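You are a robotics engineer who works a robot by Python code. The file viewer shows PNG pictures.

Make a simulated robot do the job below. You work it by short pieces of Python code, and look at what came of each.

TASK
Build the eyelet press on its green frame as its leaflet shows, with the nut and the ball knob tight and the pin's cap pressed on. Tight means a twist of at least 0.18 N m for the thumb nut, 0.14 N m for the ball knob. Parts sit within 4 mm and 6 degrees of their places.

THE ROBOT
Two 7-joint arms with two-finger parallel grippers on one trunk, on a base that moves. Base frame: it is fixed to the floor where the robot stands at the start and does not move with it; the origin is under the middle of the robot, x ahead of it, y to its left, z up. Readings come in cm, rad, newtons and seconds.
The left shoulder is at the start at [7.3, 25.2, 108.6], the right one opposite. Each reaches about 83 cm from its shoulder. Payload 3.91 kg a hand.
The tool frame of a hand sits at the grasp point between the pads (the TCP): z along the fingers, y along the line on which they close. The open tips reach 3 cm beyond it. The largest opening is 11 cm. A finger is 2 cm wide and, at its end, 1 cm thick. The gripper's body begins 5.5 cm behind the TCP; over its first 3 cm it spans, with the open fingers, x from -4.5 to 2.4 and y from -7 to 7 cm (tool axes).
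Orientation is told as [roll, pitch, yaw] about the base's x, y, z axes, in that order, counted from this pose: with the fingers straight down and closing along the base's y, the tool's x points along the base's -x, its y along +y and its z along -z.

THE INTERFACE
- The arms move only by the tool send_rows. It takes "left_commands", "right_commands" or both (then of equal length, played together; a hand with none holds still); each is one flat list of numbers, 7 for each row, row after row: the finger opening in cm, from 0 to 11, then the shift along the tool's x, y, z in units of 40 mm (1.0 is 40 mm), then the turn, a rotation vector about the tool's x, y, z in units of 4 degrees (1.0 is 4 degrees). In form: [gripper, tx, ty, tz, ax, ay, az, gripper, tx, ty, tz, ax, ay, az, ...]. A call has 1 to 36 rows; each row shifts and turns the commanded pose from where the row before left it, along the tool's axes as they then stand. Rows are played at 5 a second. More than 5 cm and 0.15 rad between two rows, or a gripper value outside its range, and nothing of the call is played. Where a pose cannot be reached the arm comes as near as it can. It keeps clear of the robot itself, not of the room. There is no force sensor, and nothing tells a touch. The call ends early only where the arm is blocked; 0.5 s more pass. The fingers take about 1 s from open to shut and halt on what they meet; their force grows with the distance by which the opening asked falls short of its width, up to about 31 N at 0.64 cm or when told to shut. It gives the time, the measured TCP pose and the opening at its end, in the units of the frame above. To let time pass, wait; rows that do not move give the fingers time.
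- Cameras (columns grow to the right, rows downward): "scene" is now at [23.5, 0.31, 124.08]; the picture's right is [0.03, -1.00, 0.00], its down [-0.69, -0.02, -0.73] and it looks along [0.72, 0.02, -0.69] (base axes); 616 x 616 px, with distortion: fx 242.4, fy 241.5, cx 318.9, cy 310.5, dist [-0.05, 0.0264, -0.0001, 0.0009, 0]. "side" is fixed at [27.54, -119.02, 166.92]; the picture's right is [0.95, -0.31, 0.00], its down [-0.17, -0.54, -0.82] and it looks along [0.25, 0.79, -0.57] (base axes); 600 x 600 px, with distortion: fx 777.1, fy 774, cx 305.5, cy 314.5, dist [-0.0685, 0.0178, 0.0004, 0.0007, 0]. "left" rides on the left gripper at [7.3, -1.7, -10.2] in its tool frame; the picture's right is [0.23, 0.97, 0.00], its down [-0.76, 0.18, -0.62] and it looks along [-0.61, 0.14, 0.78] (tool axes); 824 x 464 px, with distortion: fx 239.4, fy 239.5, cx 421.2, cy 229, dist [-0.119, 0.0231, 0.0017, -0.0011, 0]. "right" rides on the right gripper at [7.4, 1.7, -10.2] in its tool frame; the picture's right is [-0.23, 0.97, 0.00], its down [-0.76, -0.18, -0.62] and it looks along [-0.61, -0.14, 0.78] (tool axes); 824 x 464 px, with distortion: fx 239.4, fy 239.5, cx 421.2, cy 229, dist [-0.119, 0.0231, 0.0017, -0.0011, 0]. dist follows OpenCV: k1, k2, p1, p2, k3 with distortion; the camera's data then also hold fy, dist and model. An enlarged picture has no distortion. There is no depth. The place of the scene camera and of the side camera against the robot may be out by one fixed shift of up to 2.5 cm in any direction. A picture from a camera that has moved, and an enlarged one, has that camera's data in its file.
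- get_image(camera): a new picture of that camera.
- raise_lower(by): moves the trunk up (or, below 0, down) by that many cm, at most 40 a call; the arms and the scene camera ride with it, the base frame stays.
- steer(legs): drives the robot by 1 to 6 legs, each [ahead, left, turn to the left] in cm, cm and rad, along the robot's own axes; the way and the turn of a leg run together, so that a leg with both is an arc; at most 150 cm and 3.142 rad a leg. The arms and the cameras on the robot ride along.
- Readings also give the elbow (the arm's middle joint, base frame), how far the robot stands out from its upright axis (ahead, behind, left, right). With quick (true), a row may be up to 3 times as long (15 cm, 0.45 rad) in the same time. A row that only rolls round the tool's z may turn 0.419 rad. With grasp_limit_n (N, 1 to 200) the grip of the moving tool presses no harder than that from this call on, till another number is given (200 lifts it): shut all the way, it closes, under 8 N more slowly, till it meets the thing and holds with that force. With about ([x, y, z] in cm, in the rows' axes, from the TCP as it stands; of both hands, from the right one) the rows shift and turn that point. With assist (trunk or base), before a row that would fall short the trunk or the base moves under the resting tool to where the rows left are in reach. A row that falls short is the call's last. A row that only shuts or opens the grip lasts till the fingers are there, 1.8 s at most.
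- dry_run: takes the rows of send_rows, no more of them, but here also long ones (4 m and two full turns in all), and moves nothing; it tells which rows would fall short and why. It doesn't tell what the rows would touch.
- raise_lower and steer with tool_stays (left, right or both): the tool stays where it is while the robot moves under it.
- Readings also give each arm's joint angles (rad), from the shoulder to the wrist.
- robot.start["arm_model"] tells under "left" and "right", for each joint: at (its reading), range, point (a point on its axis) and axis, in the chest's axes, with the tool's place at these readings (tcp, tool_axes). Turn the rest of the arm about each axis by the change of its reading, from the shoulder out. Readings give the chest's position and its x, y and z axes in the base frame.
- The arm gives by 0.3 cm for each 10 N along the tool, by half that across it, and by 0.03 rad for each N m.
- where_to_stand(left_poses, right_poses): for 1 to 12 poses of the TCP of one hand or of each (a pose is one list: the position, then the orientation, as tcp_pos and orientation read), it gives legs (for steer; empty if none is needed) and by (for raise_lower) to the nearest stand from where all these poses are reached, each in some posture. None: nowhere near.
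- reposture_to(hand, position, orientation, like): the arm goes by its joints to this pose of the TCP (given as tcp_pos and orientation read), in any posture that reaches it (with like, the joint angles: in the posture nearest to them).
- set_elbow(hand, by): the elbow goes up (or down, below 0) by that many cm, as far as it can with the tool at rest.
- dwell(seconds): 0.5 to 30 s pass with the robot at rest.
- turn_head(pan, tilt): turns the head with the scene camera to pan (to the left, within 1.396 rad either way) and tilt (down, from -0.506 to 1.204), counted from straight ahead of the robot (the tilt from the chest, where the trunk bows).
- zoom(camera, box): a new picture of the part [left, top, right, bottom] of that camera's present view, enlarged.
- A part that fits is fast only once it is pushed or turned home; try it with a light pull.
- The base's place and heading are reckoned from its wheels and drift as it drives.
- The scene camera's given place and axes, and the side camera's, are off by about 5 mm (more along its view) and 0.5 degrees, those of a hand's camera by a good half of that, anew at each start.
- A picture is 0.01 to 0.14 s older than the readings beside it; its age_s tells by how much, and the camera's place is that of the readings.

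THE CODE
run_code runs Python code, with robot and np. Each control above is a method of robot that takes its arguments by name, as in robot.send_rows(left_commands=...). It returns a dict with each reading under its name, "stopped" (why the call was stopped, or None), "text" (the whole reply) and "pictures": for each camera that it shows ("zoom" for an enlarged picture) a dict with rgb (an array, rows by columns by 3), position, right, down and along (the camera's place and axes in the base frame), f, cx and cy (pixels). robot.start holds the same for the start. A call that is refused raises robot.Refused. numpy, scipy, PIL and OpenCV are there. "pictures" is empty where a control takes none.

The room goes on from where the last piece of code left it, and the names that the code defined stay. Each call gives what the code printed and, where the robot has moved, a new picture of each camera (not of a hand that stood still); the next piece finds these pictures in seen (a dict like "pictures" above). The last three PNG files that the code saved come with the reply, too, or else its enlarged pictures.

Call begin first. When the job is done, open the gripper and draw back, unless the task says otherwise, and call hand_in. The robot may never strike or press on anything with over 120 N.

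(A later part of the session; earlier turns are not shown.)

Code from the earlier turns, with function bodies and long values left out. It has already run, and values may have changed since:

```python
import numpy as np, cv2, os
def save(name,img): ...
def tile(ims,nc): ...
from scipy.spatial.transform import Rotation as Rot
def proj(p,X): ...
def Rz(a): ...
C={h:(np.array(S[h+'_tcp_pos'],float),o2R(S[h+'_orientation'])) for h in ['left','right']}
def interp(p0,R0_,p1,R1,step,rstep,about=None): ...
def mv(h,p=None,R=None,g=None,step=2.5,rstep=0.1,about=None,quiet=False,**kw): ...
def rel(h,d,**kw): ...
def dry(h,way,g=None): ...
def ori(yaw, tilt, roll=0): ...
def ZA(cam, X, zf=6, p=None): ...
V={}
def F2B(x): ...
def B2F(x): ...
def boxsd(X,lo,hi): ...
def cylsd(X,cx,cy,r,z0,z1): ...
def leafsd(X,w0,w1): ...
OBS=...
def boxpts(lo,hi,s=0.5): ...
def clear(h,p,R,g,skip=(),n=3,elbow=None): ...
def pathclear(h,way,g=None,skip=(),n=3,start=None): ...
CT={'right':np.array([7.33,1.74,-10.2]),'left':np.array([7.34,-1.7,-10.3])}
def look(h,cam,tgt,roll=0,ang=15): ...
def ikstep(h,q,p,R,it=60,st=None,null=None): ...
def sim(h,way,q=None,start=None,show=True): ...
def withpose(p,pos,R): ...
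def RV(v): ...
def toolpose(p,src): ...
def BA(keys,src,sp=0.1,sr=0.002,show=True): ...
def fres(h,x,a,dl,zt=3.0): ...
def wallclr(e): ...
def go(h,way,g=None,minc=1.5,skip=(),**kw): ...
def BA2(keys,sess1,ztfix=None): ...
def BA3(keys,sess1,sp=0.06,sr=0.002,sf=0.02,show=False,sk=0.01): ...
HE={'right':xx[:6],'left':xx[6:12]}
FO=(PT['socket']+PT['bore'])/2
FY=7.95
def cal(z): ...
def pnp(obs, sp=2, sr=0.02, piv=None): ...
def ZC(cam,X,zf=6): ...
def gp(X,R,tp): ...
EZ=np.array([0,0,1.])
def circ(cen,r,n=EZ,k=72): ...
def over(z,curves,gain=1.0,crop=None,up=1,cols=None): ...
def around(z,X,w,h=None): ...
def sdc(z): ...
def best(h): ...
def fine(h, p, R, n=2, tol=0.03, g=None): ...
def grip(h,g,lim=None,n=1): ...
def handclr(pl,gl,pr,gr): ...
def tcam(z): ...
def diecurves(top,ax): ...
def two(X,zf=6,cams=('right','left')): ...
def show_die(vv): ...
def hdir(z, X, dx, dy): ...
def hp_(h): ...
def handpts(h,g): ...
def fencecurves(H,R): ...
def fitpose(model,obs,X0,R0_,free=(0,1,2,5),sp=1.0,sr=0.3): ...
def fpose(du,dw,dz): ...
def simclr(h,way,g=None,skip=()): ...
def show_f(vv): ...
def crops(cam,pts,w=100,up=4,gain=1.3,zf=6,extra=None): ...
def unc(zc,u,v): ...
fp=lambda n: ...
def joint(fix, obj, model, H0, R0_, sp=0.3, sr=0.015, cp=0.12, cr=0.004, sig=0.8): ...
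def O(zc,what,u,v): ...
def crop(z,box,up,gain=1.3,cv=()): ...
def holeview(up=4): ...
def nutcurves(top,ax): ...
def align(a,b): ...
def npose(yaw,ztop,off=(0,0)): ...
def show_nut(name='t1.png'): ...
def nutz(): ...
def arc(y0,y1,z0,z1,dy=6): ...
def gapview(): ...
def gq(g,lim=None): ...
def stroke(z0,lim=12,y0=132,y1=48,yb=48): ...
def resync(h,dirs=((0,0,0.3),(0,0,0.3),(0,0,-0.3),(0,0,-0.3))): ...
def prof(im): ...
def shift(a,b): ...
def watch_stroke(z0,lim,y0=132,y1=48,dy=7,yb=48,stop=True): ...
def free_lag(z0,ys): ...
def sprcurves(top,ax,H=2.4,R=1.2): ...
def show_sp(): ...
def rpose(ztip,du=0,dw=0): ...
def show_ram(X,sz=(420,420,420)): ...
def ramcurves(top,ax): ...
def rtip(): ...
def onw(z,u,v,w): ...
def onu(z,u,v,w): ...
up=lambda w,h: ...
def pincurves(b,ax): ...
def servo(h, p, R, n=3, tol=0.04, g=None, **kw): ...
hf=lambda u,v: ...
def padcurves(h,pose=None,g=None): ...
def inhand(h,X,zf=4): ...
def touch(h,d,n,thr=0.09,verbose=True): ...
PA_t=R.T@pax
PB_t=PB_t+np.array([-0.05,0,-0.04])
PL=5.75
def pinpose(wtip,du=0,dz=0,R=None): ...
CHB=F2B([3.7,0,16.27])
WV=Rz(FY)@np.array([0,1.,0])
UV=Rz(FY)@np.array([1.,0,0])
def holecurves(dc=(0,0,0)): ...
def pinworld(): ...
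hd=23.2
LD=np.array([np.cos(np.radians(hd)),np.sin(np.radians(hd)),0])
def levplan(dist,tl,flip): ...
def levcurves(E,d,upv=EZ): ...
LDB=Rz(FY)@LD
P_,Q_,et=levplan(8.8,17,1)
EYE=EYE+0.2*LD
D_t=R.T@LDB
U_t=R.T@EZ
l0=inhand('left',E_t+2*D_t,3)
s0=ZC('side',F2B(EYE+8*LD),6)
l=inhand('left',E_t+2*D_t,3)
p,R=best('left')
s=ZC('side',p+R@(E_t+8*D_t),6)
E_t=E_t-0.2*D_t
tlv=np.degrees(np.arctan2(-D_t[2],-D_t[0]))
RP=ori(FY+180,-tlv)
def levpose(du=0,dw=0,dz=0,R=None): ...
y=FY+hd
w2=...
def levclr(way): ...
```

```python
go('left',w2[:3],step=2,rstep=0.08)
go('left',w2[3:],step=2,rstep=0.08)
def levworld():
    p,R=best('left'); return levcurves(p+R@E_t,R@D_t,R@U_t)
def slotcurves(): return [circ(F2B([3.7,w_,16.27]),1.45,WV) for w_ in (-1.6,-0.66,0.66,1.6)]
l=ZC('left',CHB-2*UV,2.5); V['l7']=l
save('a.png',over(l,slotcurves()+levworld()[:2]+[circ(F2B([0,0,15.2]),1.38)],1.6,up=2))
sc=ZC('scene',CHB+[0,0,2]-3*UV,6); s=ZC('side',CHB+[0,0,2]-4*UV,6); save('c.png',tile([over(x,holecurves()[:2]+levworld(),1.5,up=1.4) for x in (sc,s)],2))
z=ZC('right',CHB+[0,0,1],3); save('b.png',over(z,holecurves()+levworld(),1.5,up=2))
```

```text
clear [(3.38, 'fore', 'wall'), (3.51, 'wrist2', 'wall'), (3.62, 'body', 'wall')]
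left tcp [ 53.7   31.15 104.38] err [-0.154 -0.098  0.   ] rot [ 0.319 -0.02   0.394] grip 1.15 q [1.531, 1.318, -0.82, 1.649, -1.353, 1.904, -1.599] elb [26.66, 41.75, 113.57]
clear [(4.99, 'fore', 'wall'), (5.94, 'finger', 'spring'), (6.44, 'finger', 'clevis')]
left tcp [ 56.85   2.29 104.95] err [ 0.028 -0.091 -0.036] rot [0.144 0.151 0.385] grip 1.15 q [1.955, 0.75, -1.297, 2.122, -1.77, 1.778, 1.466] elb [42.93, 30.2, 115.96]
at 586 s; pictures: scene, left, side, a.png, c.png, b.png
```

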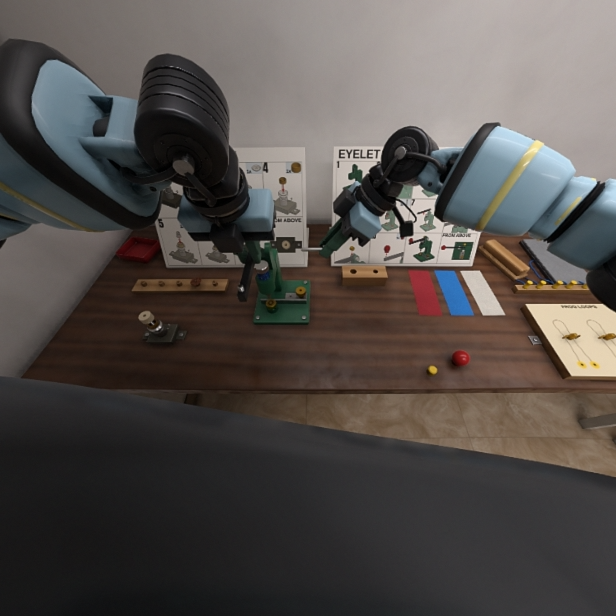

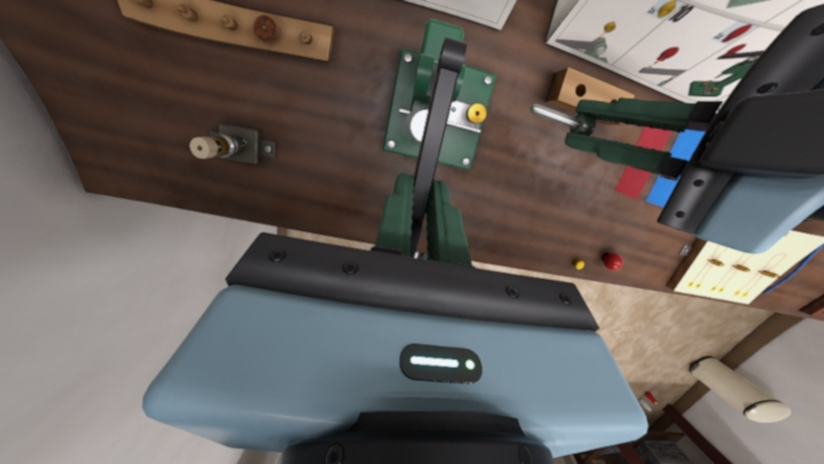

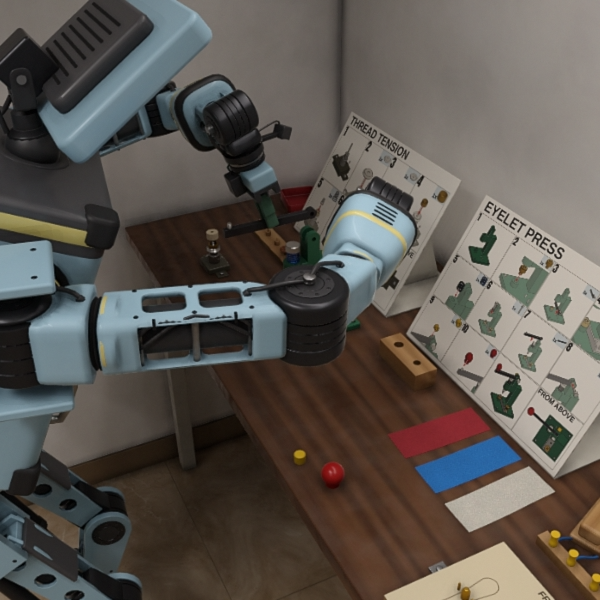

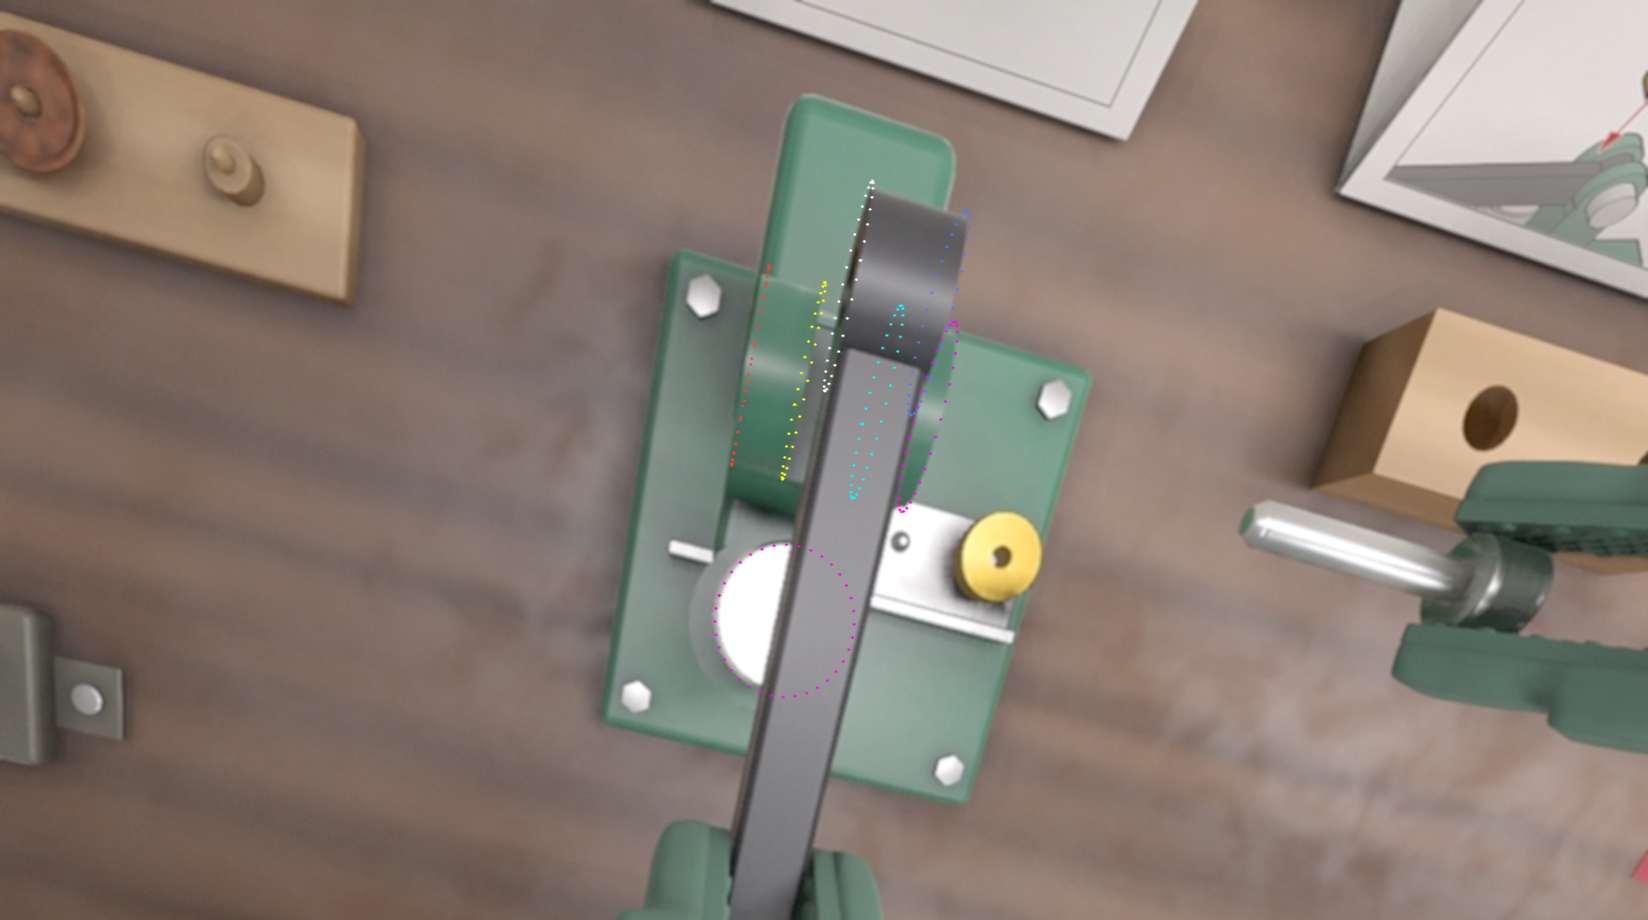

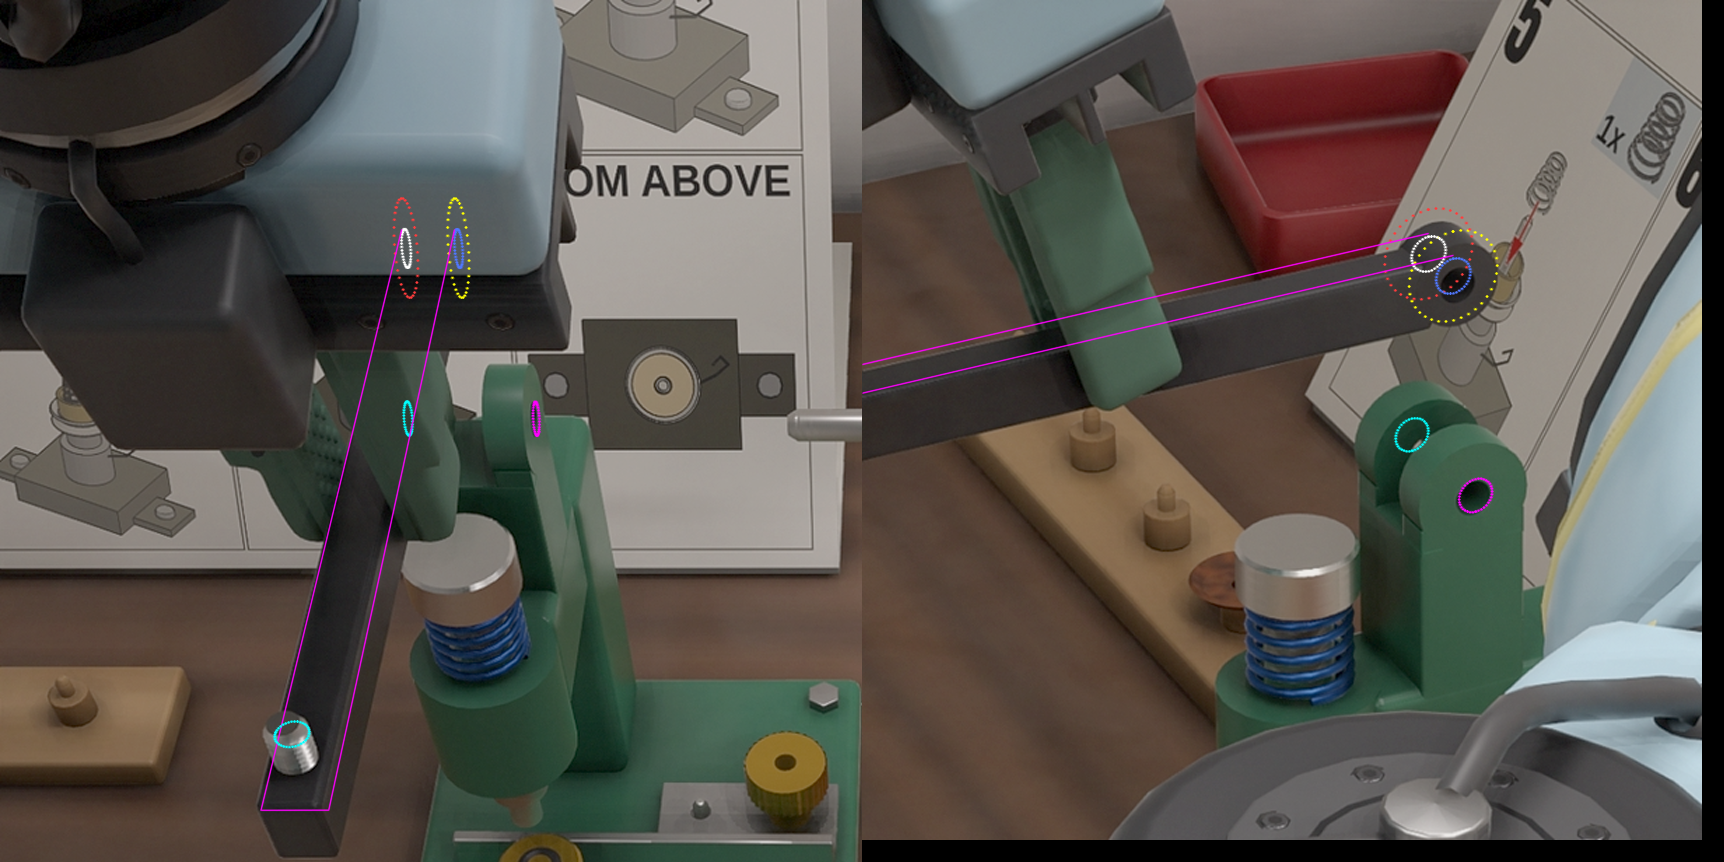

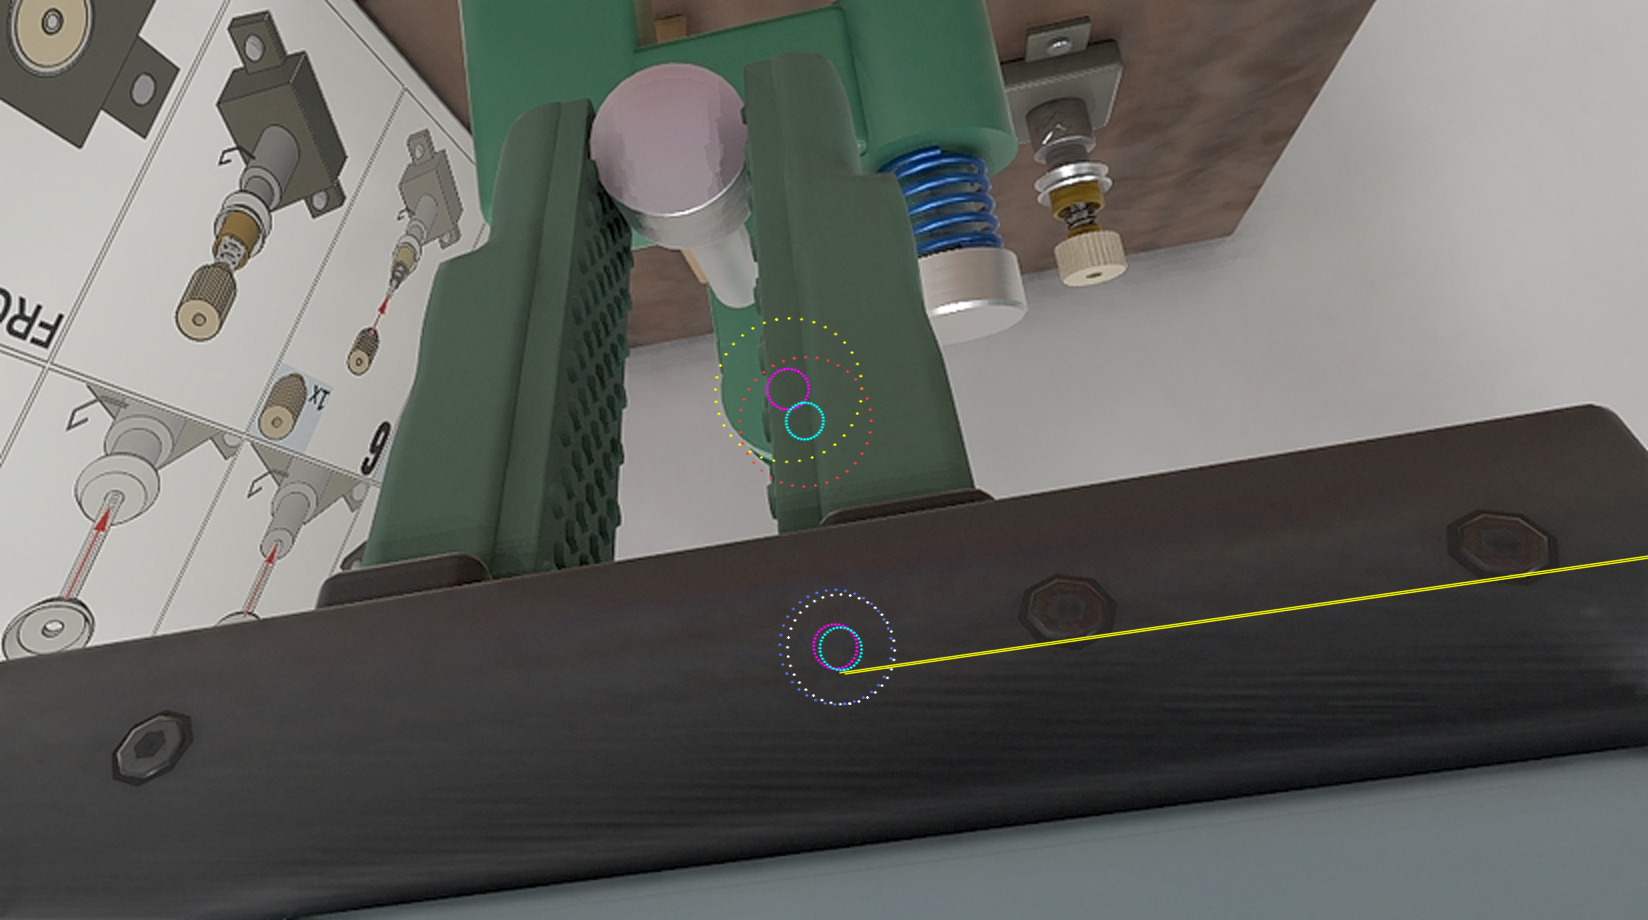

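```python
def campose(h,X,R): return gp(X,R,CT[h]+HE[h][:3])
rt=tcam(hp_('right'))
for tl_ in (62,68,74):
    Rv=ori(FY+90,tl_); Wv=campose('right',F2B([3.7,-20,16.27]),Rv)
    print(tl_,'px',proj(rt,Rv.T@(CHB-Wv[0])),'pin tip',B2F(Wv[0]+Rv@(PB_t+PL*PA_t)),simclr('right',[Wv])[0],handclr(levpose(),1.2,Wv,1.7))
    sim('right',[Wv])
dry('right',[Wv]);
```

```text
62 px [447.029 183.472] pin tip [ 5.534 -0.107 19.034] [(1.97, 'finger', 'clevis'), (4.27, 'finger', 'spring'), (4.82, 'finger', 'column'), (5.02, 'finger', 'arm')] (6.72, ('body', 'body'))
 q [ 1.72  0.09 -1.31  1.   -1.    0.98  2.01] elb [ 48. -41. 108.] worst 0.0001
68 px [442.045 157.956] pin tip [ 5.534 -0.505 21.099] [(2.63, 'finger', 'clevis'), (4.9, 'finger', 'spring'), (6.25, 'finger', 'column'), (6.43, 'finger', 'arm')] (7.09, ('body', 'body'))
 q [ 1.69  0.1  -1.25  1.01 -0.94  0.97  1.95] elb [ 48. -41. 107.] worst 0.0001
74 px [436.775 131.558] pin tip [ 5.534 -1.117 23.11 ] [(3.42, 'finger', 'clevis'), (5.88, 'finger', 'spring'), (7.4, 'otherhand', "('finger', 'finger')"), (7.8, 'finger', 'column')] (7.71, ('body', 'body'))
 q [ 1.65  0.11 -1.19  1.02 -0.89  0.97  1.89] elb [ 48. -42. 106.] worst 0.0001
every row is in reach
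at 586 s; pictures: scene, side
```

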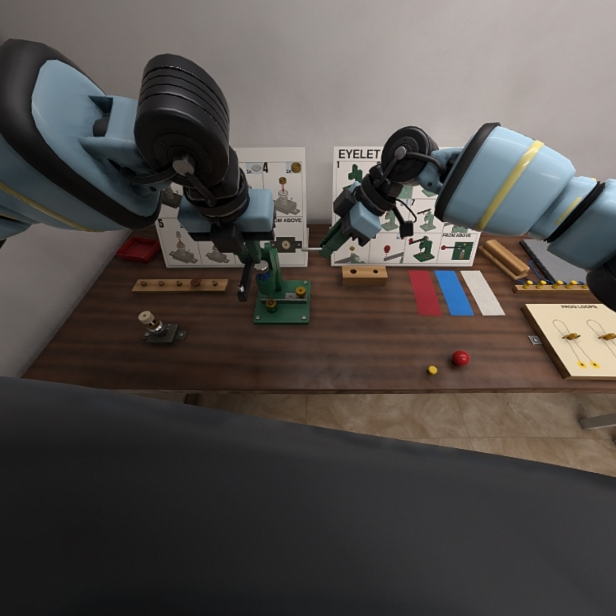

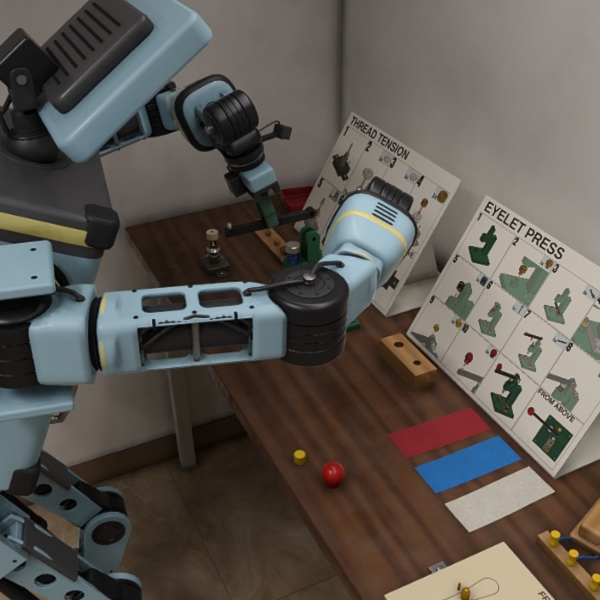

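```python
Rv=ori(FY+90,71); Wv=campose('right',F2B([3.7,-24.5,16.27]),Rv)
go('right',[(C['right'][0]-1.5*WV,C['right'][1]),Wv],step=2,rstep=0.08)
servo('right',*Wv,n=2,tol=0.08)
e0=best('left')[0]-C['left'][0]
t=levpose(dz=3.1); mv('left',t[0]-e0,t[1],step=0.8); servo('left',*t,n=2,tol=0.06)
z=ZC('right',CHB+[0,0,1.2],5); V['r8']=z; save('b.png',over(z,holecurves()+levworld(),1.6,up=2))
l=ZC('left',CHB-1*UV,4); V['l8']=l
save('a.png',over(l,slotcurves()+levworld()[:2]+[circ(F2B([0,0,15.2]),1.38)],1.4,up=2))
```

```text
clear [(7.29, 'finger', 'clevis'), (8.91, 'finger', 'spring'), (9.74, 'finger', 'column')]
right tcp [ 68.74  -7.86 101.26] err [-0.177 -0.178 -0.26 ] rot [-0.119 -0.054 -0.083] grip 1.65 q [1.651, 0.223, -1.21, 1.096, -0.89, 1.002, 1.908] elb [47.65, -45.29, 106.05]
servo right left over [0.056 0.042 0.037] [ 0.287  0.078 -0.491]
left tcp [ 56.74   2.4  103.1 ] err [-0.079 -0.075 -0.025] rot [0.144 0.151 0.385] grip 1.15 q [1.918, 0.761, -1.316, 2.138, -1.812, 1.752, 1.47] elb [42.84, 30.7, 114.96]
servo left left over [ 0.018 -0.033  0.047] [-0.298  0.246  0.124]
at 591 s; pictures: scene, right, left, side, b.png, a.png
```

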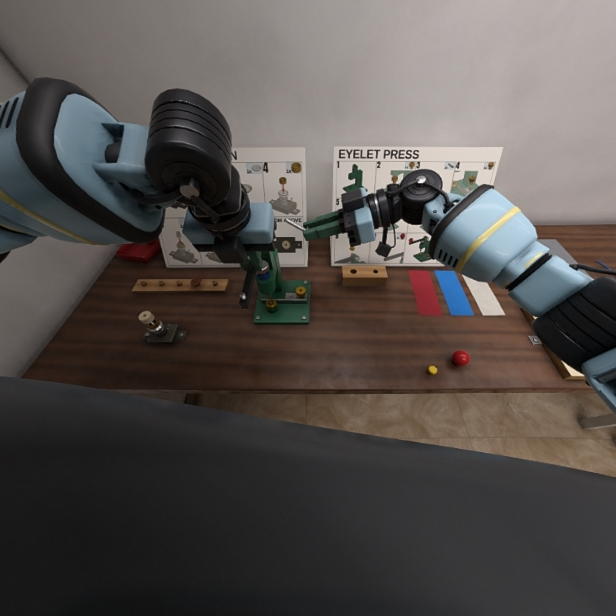

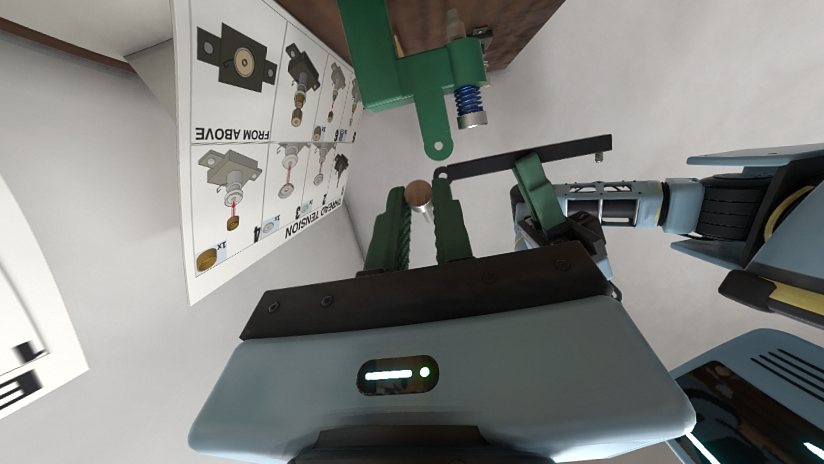

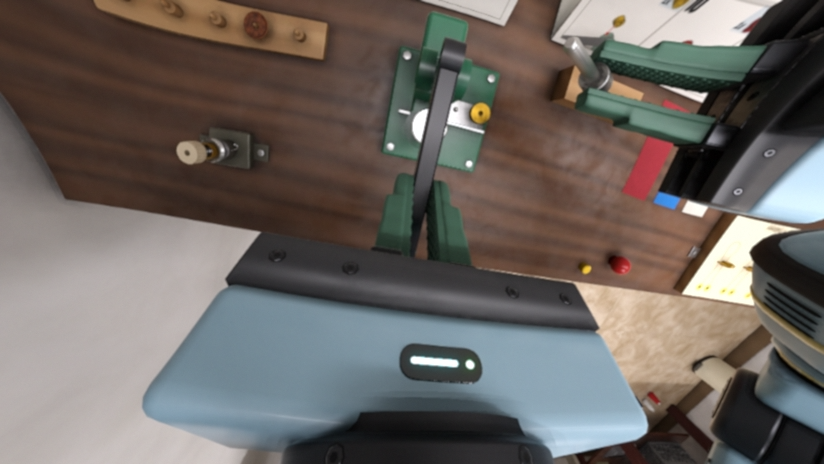

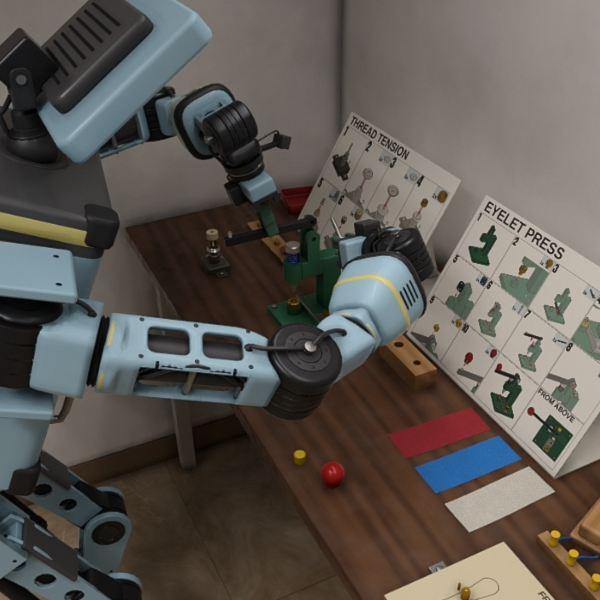

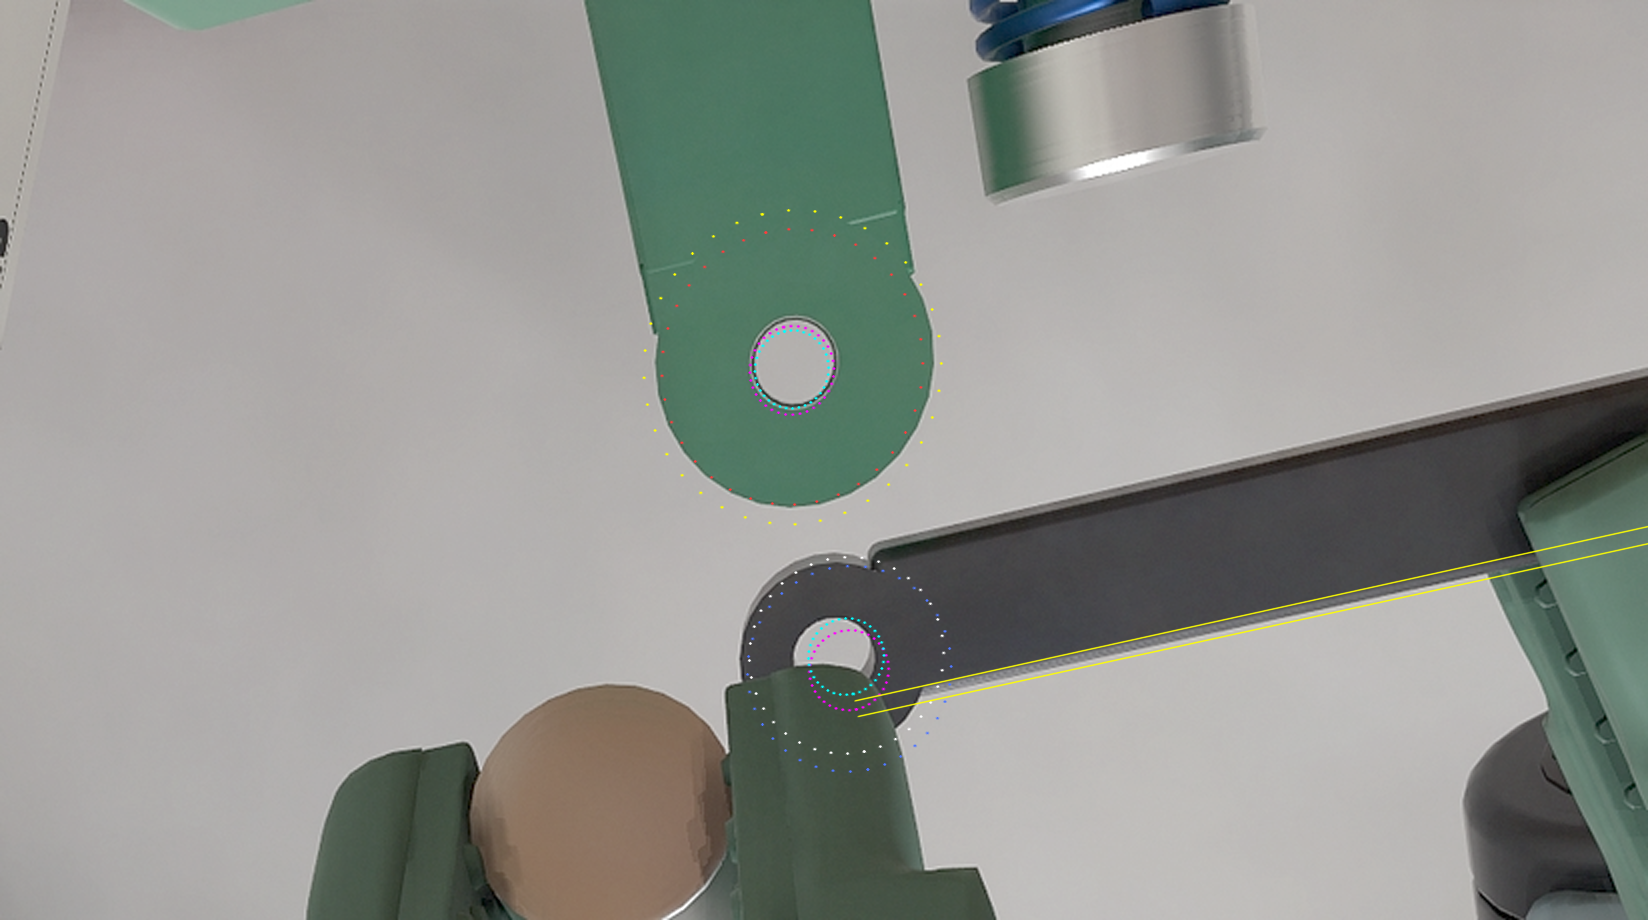

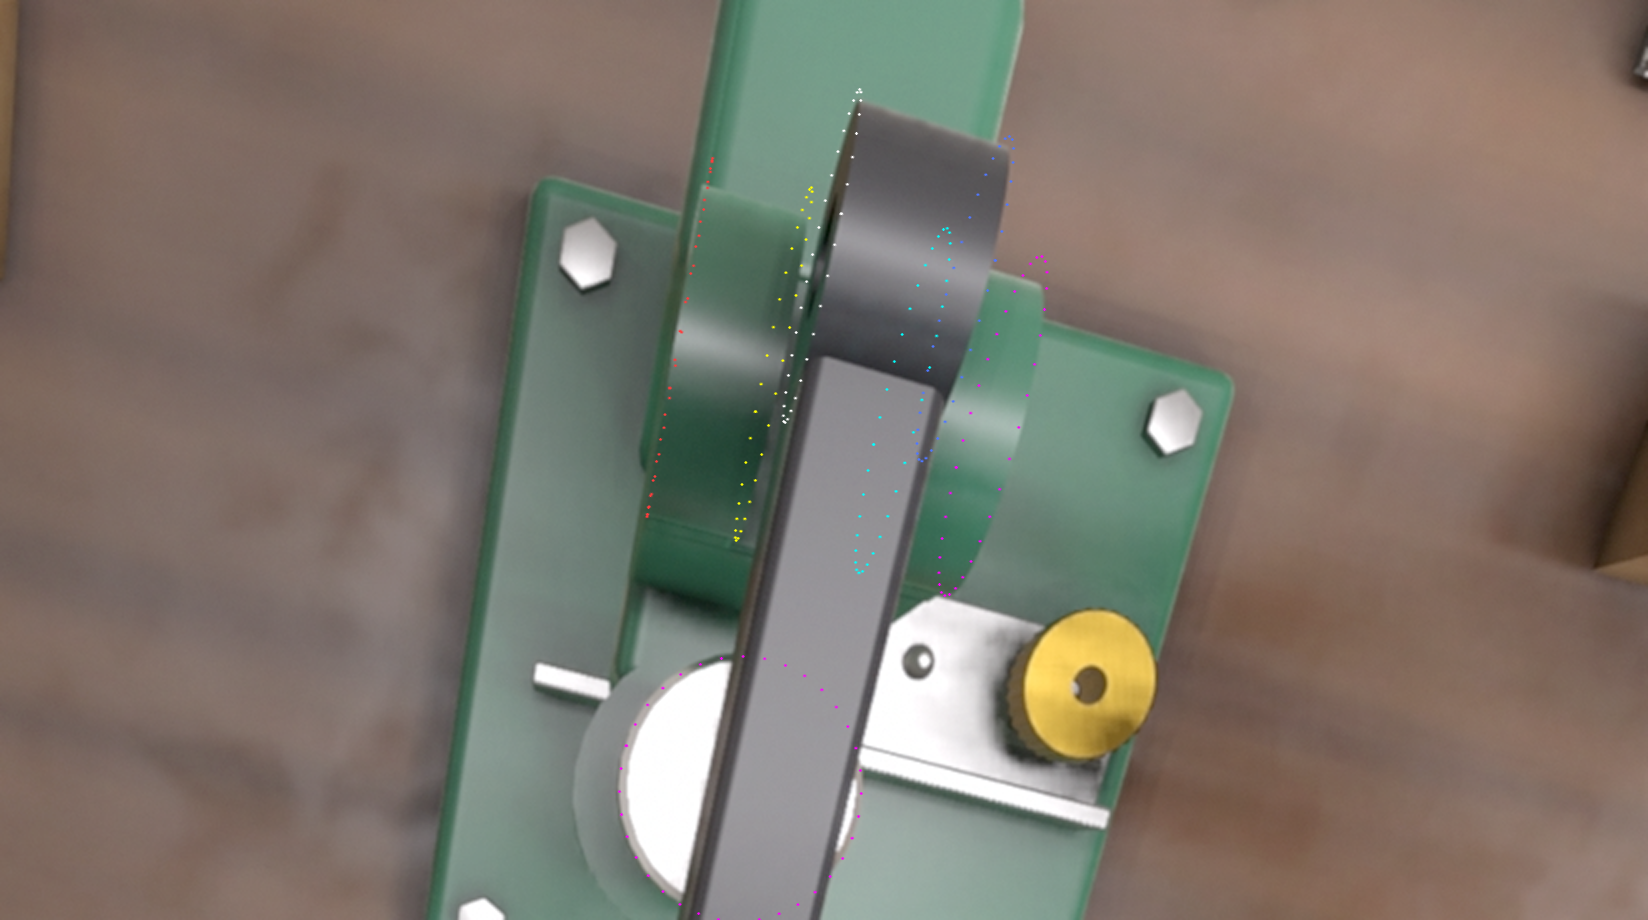

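```python
z=V['r8']
hc=onw(z,*hf(794,363),-1.6); ec=onw(z,*hf(834,659),-0.6); print('cheek hole',hc,'eye',ec)
p,R=best('left'); print('model eye',B2F(p+R@E_t))
for nm,uv,w_ in [('ram top a',(996,204),0),('ram top b',(1262,139),0),('bar under a',(880,553),-0.6),('bar under b',(1640,389),-0.6),('bar top a',(925,688),-0.6),('bar top b',(1485,568),-0.6),('eye low',(820,565),-0.6),('cheek top',(820,505),-1.6),('floor mark',(670,267),-1.6)]:
    print(nm,onw(z,*hf(*uv),w_))
z2=ZC('right',F2B([-12.3,0,19.5]),6); V['r9']=z2; save('a.png',over(z2,levworld(),1.4,up=2))
```

```text
cheek hole [ 3.662 -1.6   16.211] eye [ 3.826 -0.6   19.216]
model eye [ 3.698  0.027 19.367]
ram top a [ 1.364  0.    15.166]
ram top b [-1.307  0.    15.163]
bar under a [ 3.151 -0.6   18.246]
bar under b [-4.516 -0.6   18.299]
bar top a [ 2.94  -0.6   19.718]
bar top b [-2.871 -0.6   19.717]
eye low [ 3.785 -0.6   18.232]
cheek top [ 3.67  -1.6   17.577]
floor mark [ 4.659 -1.6   15.089]
at 591 s; pictures: a.png
```

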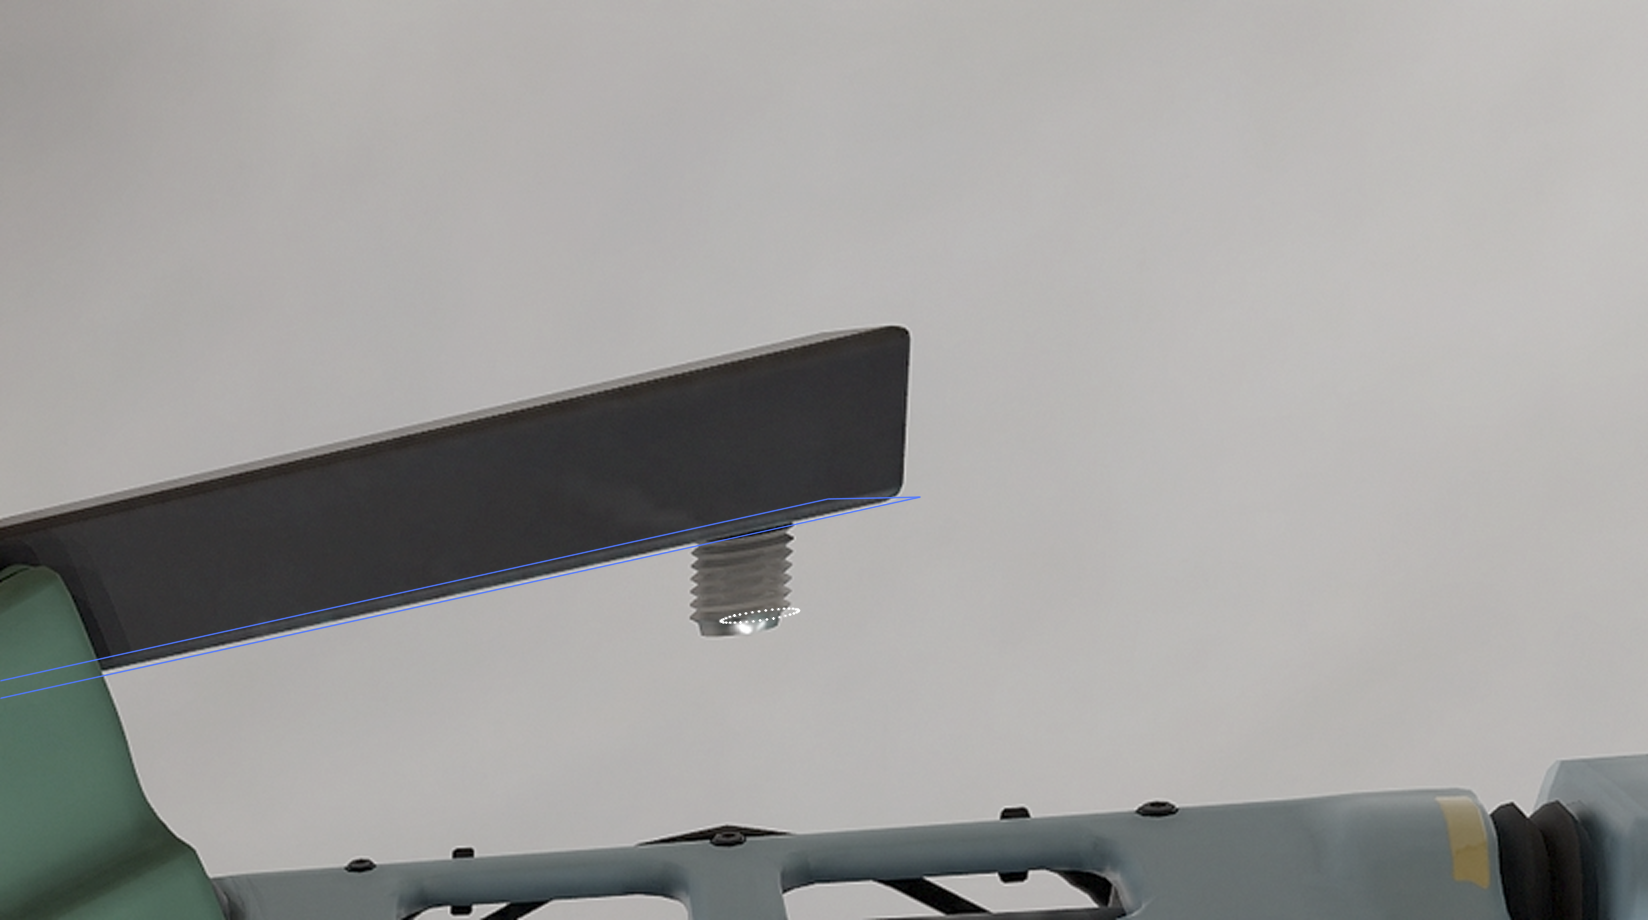

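```python
def eyeF():
    p,R=best('left'); return B2F(p+R@E_t)-np.array([3.7,0,16.27]), np.degrees(Rot.from_matrix(R@RP.T).as_rotvec())@Rz(FY)
LOFF=np.array([-0.165,0.03,0.09])
def lstep(tg,gain=1.0,rot=True):
    e,a=eyeF(); d_=(LOFF+tg-e)*gain
    p,R=C['left']; X=p+R@E_t+Rz(FY)@d_
    if rot: R=RV(-np.radians(Rz(FY)@a)*0.7)@R
    mv('left',*gp(X,R,E_t),quiet=True,step=0.5)
    e,a=eyeF(); print('eye',np.round(e-LOFF,3),'rot',np.round(a,2),'cmd',np.round(B2F(C['left'][0]+C['left'][1]@E_t)-[3.7,0,16.27]-LOFF,2))
    return e-LOFF
lstep([0,0,2.7]); lstep([0,0,2.5],rot=False)
z=ZC('right',CHB+[0,0,1.2],5); save('b.png',over(z,[],1.6,up=1))
l=ZC('left',CHB+[0,0,1.3],6); V['l9']=l
save('a.png',over(l,[],1.4,up=2))
```

```text
eye [-0.032 -0.029  2.704] rot [-0.05 -0.21  0.22] cmd [ 0.09 -0.03  2.71]
eye [-0.032 -0.033  2.558] rot [-0.05 -0.22  0.15] cmd [ 0.12 -0.    2.5 ]
at 592 s; pictures: scene, left, side, b.png, a.png
```

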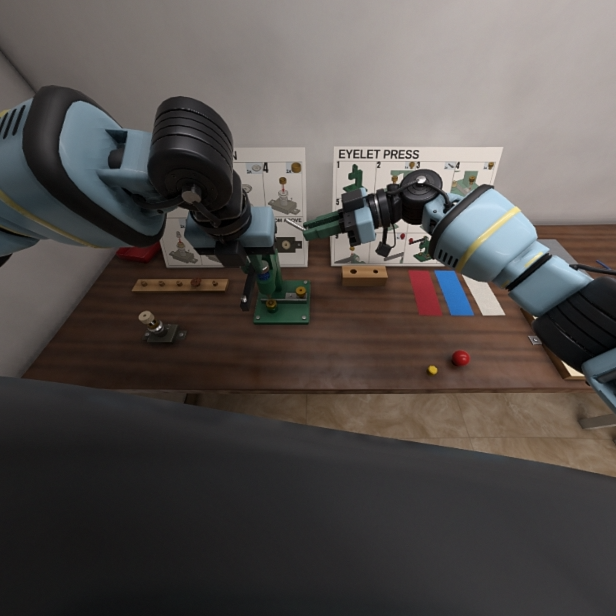

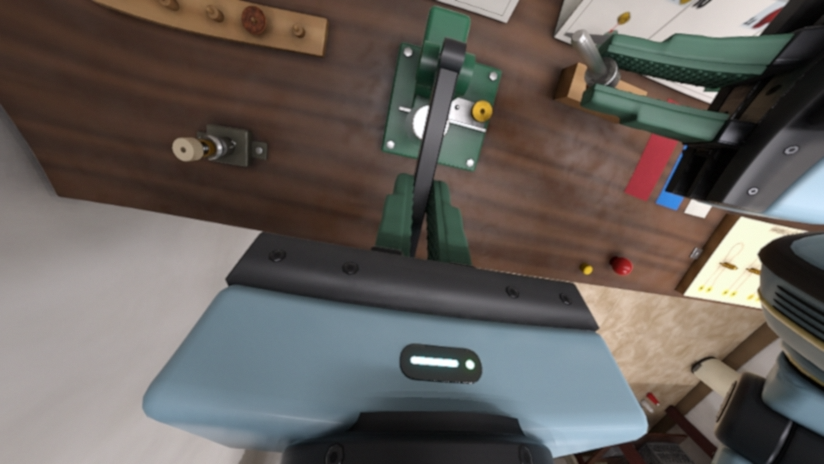

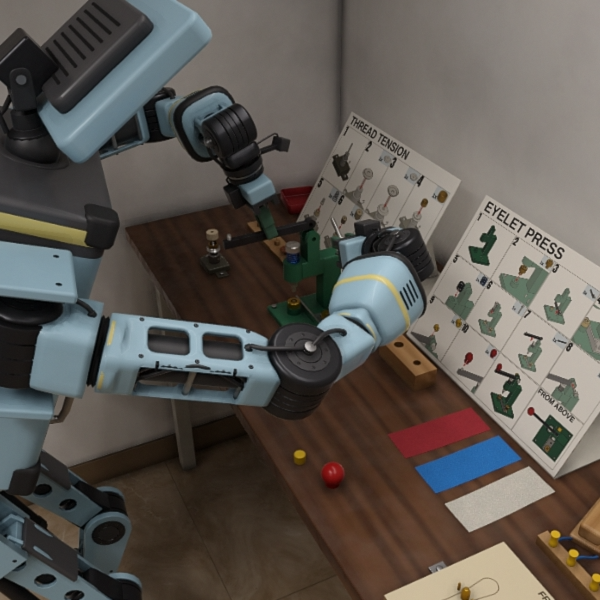

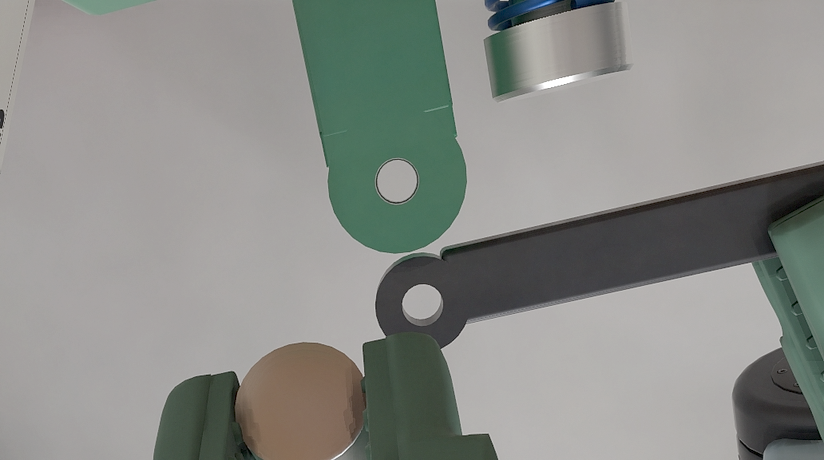

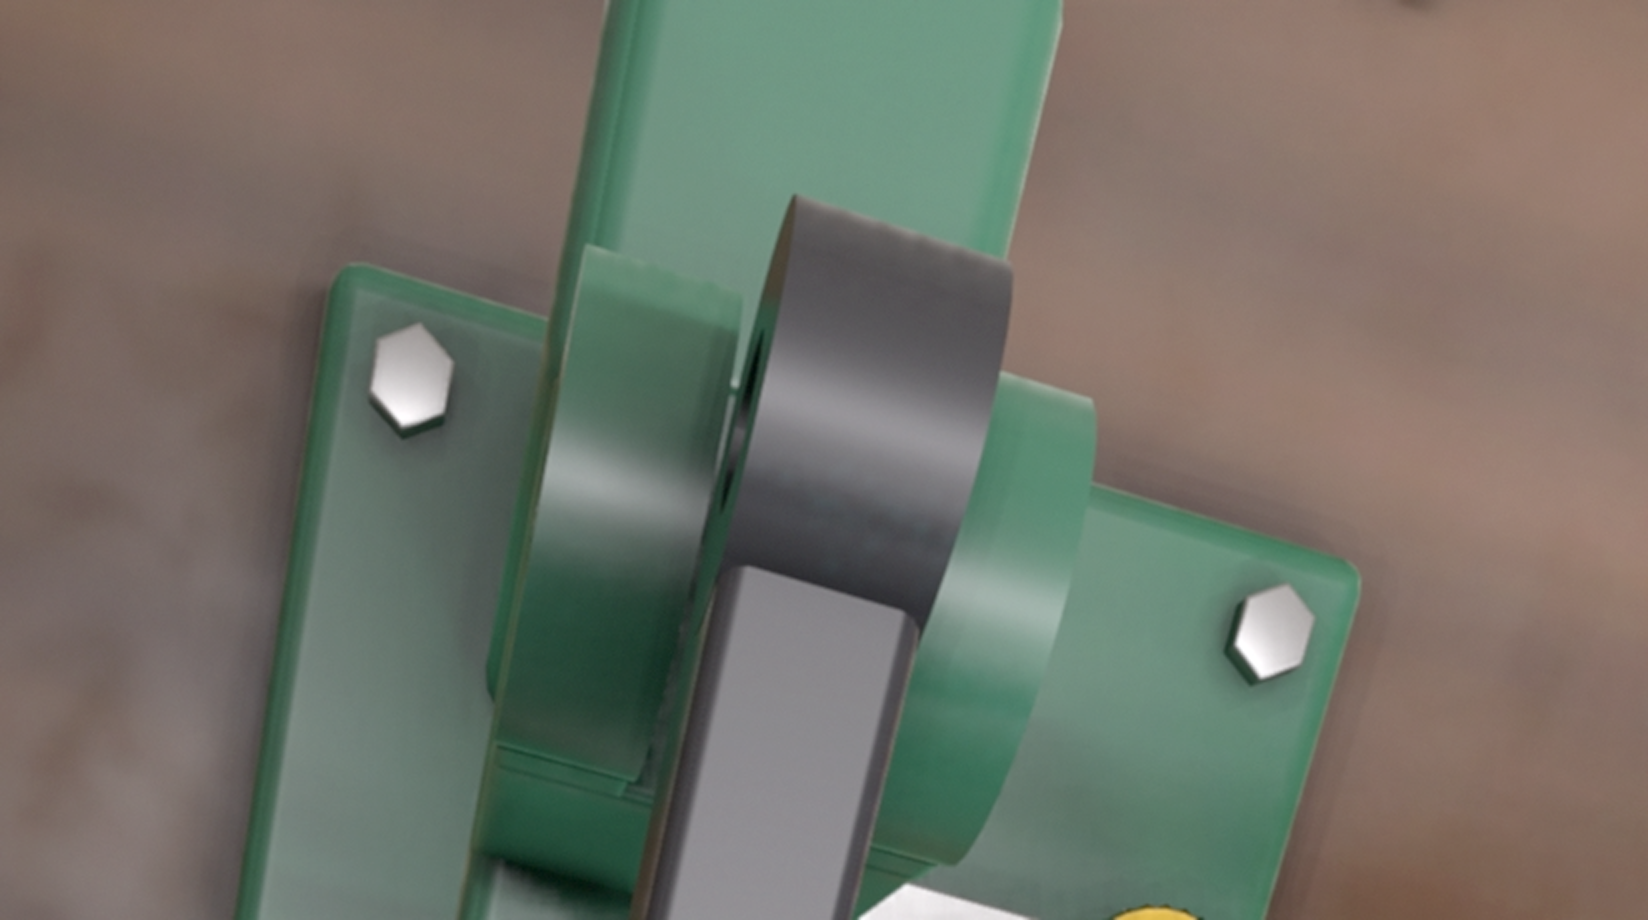

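```python
def lcmdz(): return (B2F(C['left'][0]+C['left'][1]@E_t)-[3.7,0,16.27]-LOFF)[2]
ok=True
for tz in (2.35,2.2,2.0,1.8):
    e,a=eyeF(); e=e-LOFF
    d_=np.array([-0.5*e[0],-0.6*e[1],tz-lcmdz()])
    rel('left',Rz(FY)@d_,quiet=True)
    e,a=eyeF(); e=e-LOFF; print(tz,np.round(e,3),np.round(a,2))
    if e[2]-tz>0.2: ok=False; break
z=ZC('right',CHB+[0,0,1.2],5); l=ZC('left',CHB+[0,0,1.3],6)
save('a.png',tile([over(z,[],1.6),over(l,[],1.4)],2))
```

```text
2.35 [-0.008 -0.013  2.198] [-0.06 -0.18  0.17]
2.2 [0.015 0.009 2.182] [-0.03 -0.16  0.2 ]
2.0 [0.127 0.015 2.056] [-0.04 -0.19  0.26]
1.8 [0.06  0.036 1.777] [-0.05 -0.24  0.22]
at 594 s; pictures: scene, left, side, a.png
```

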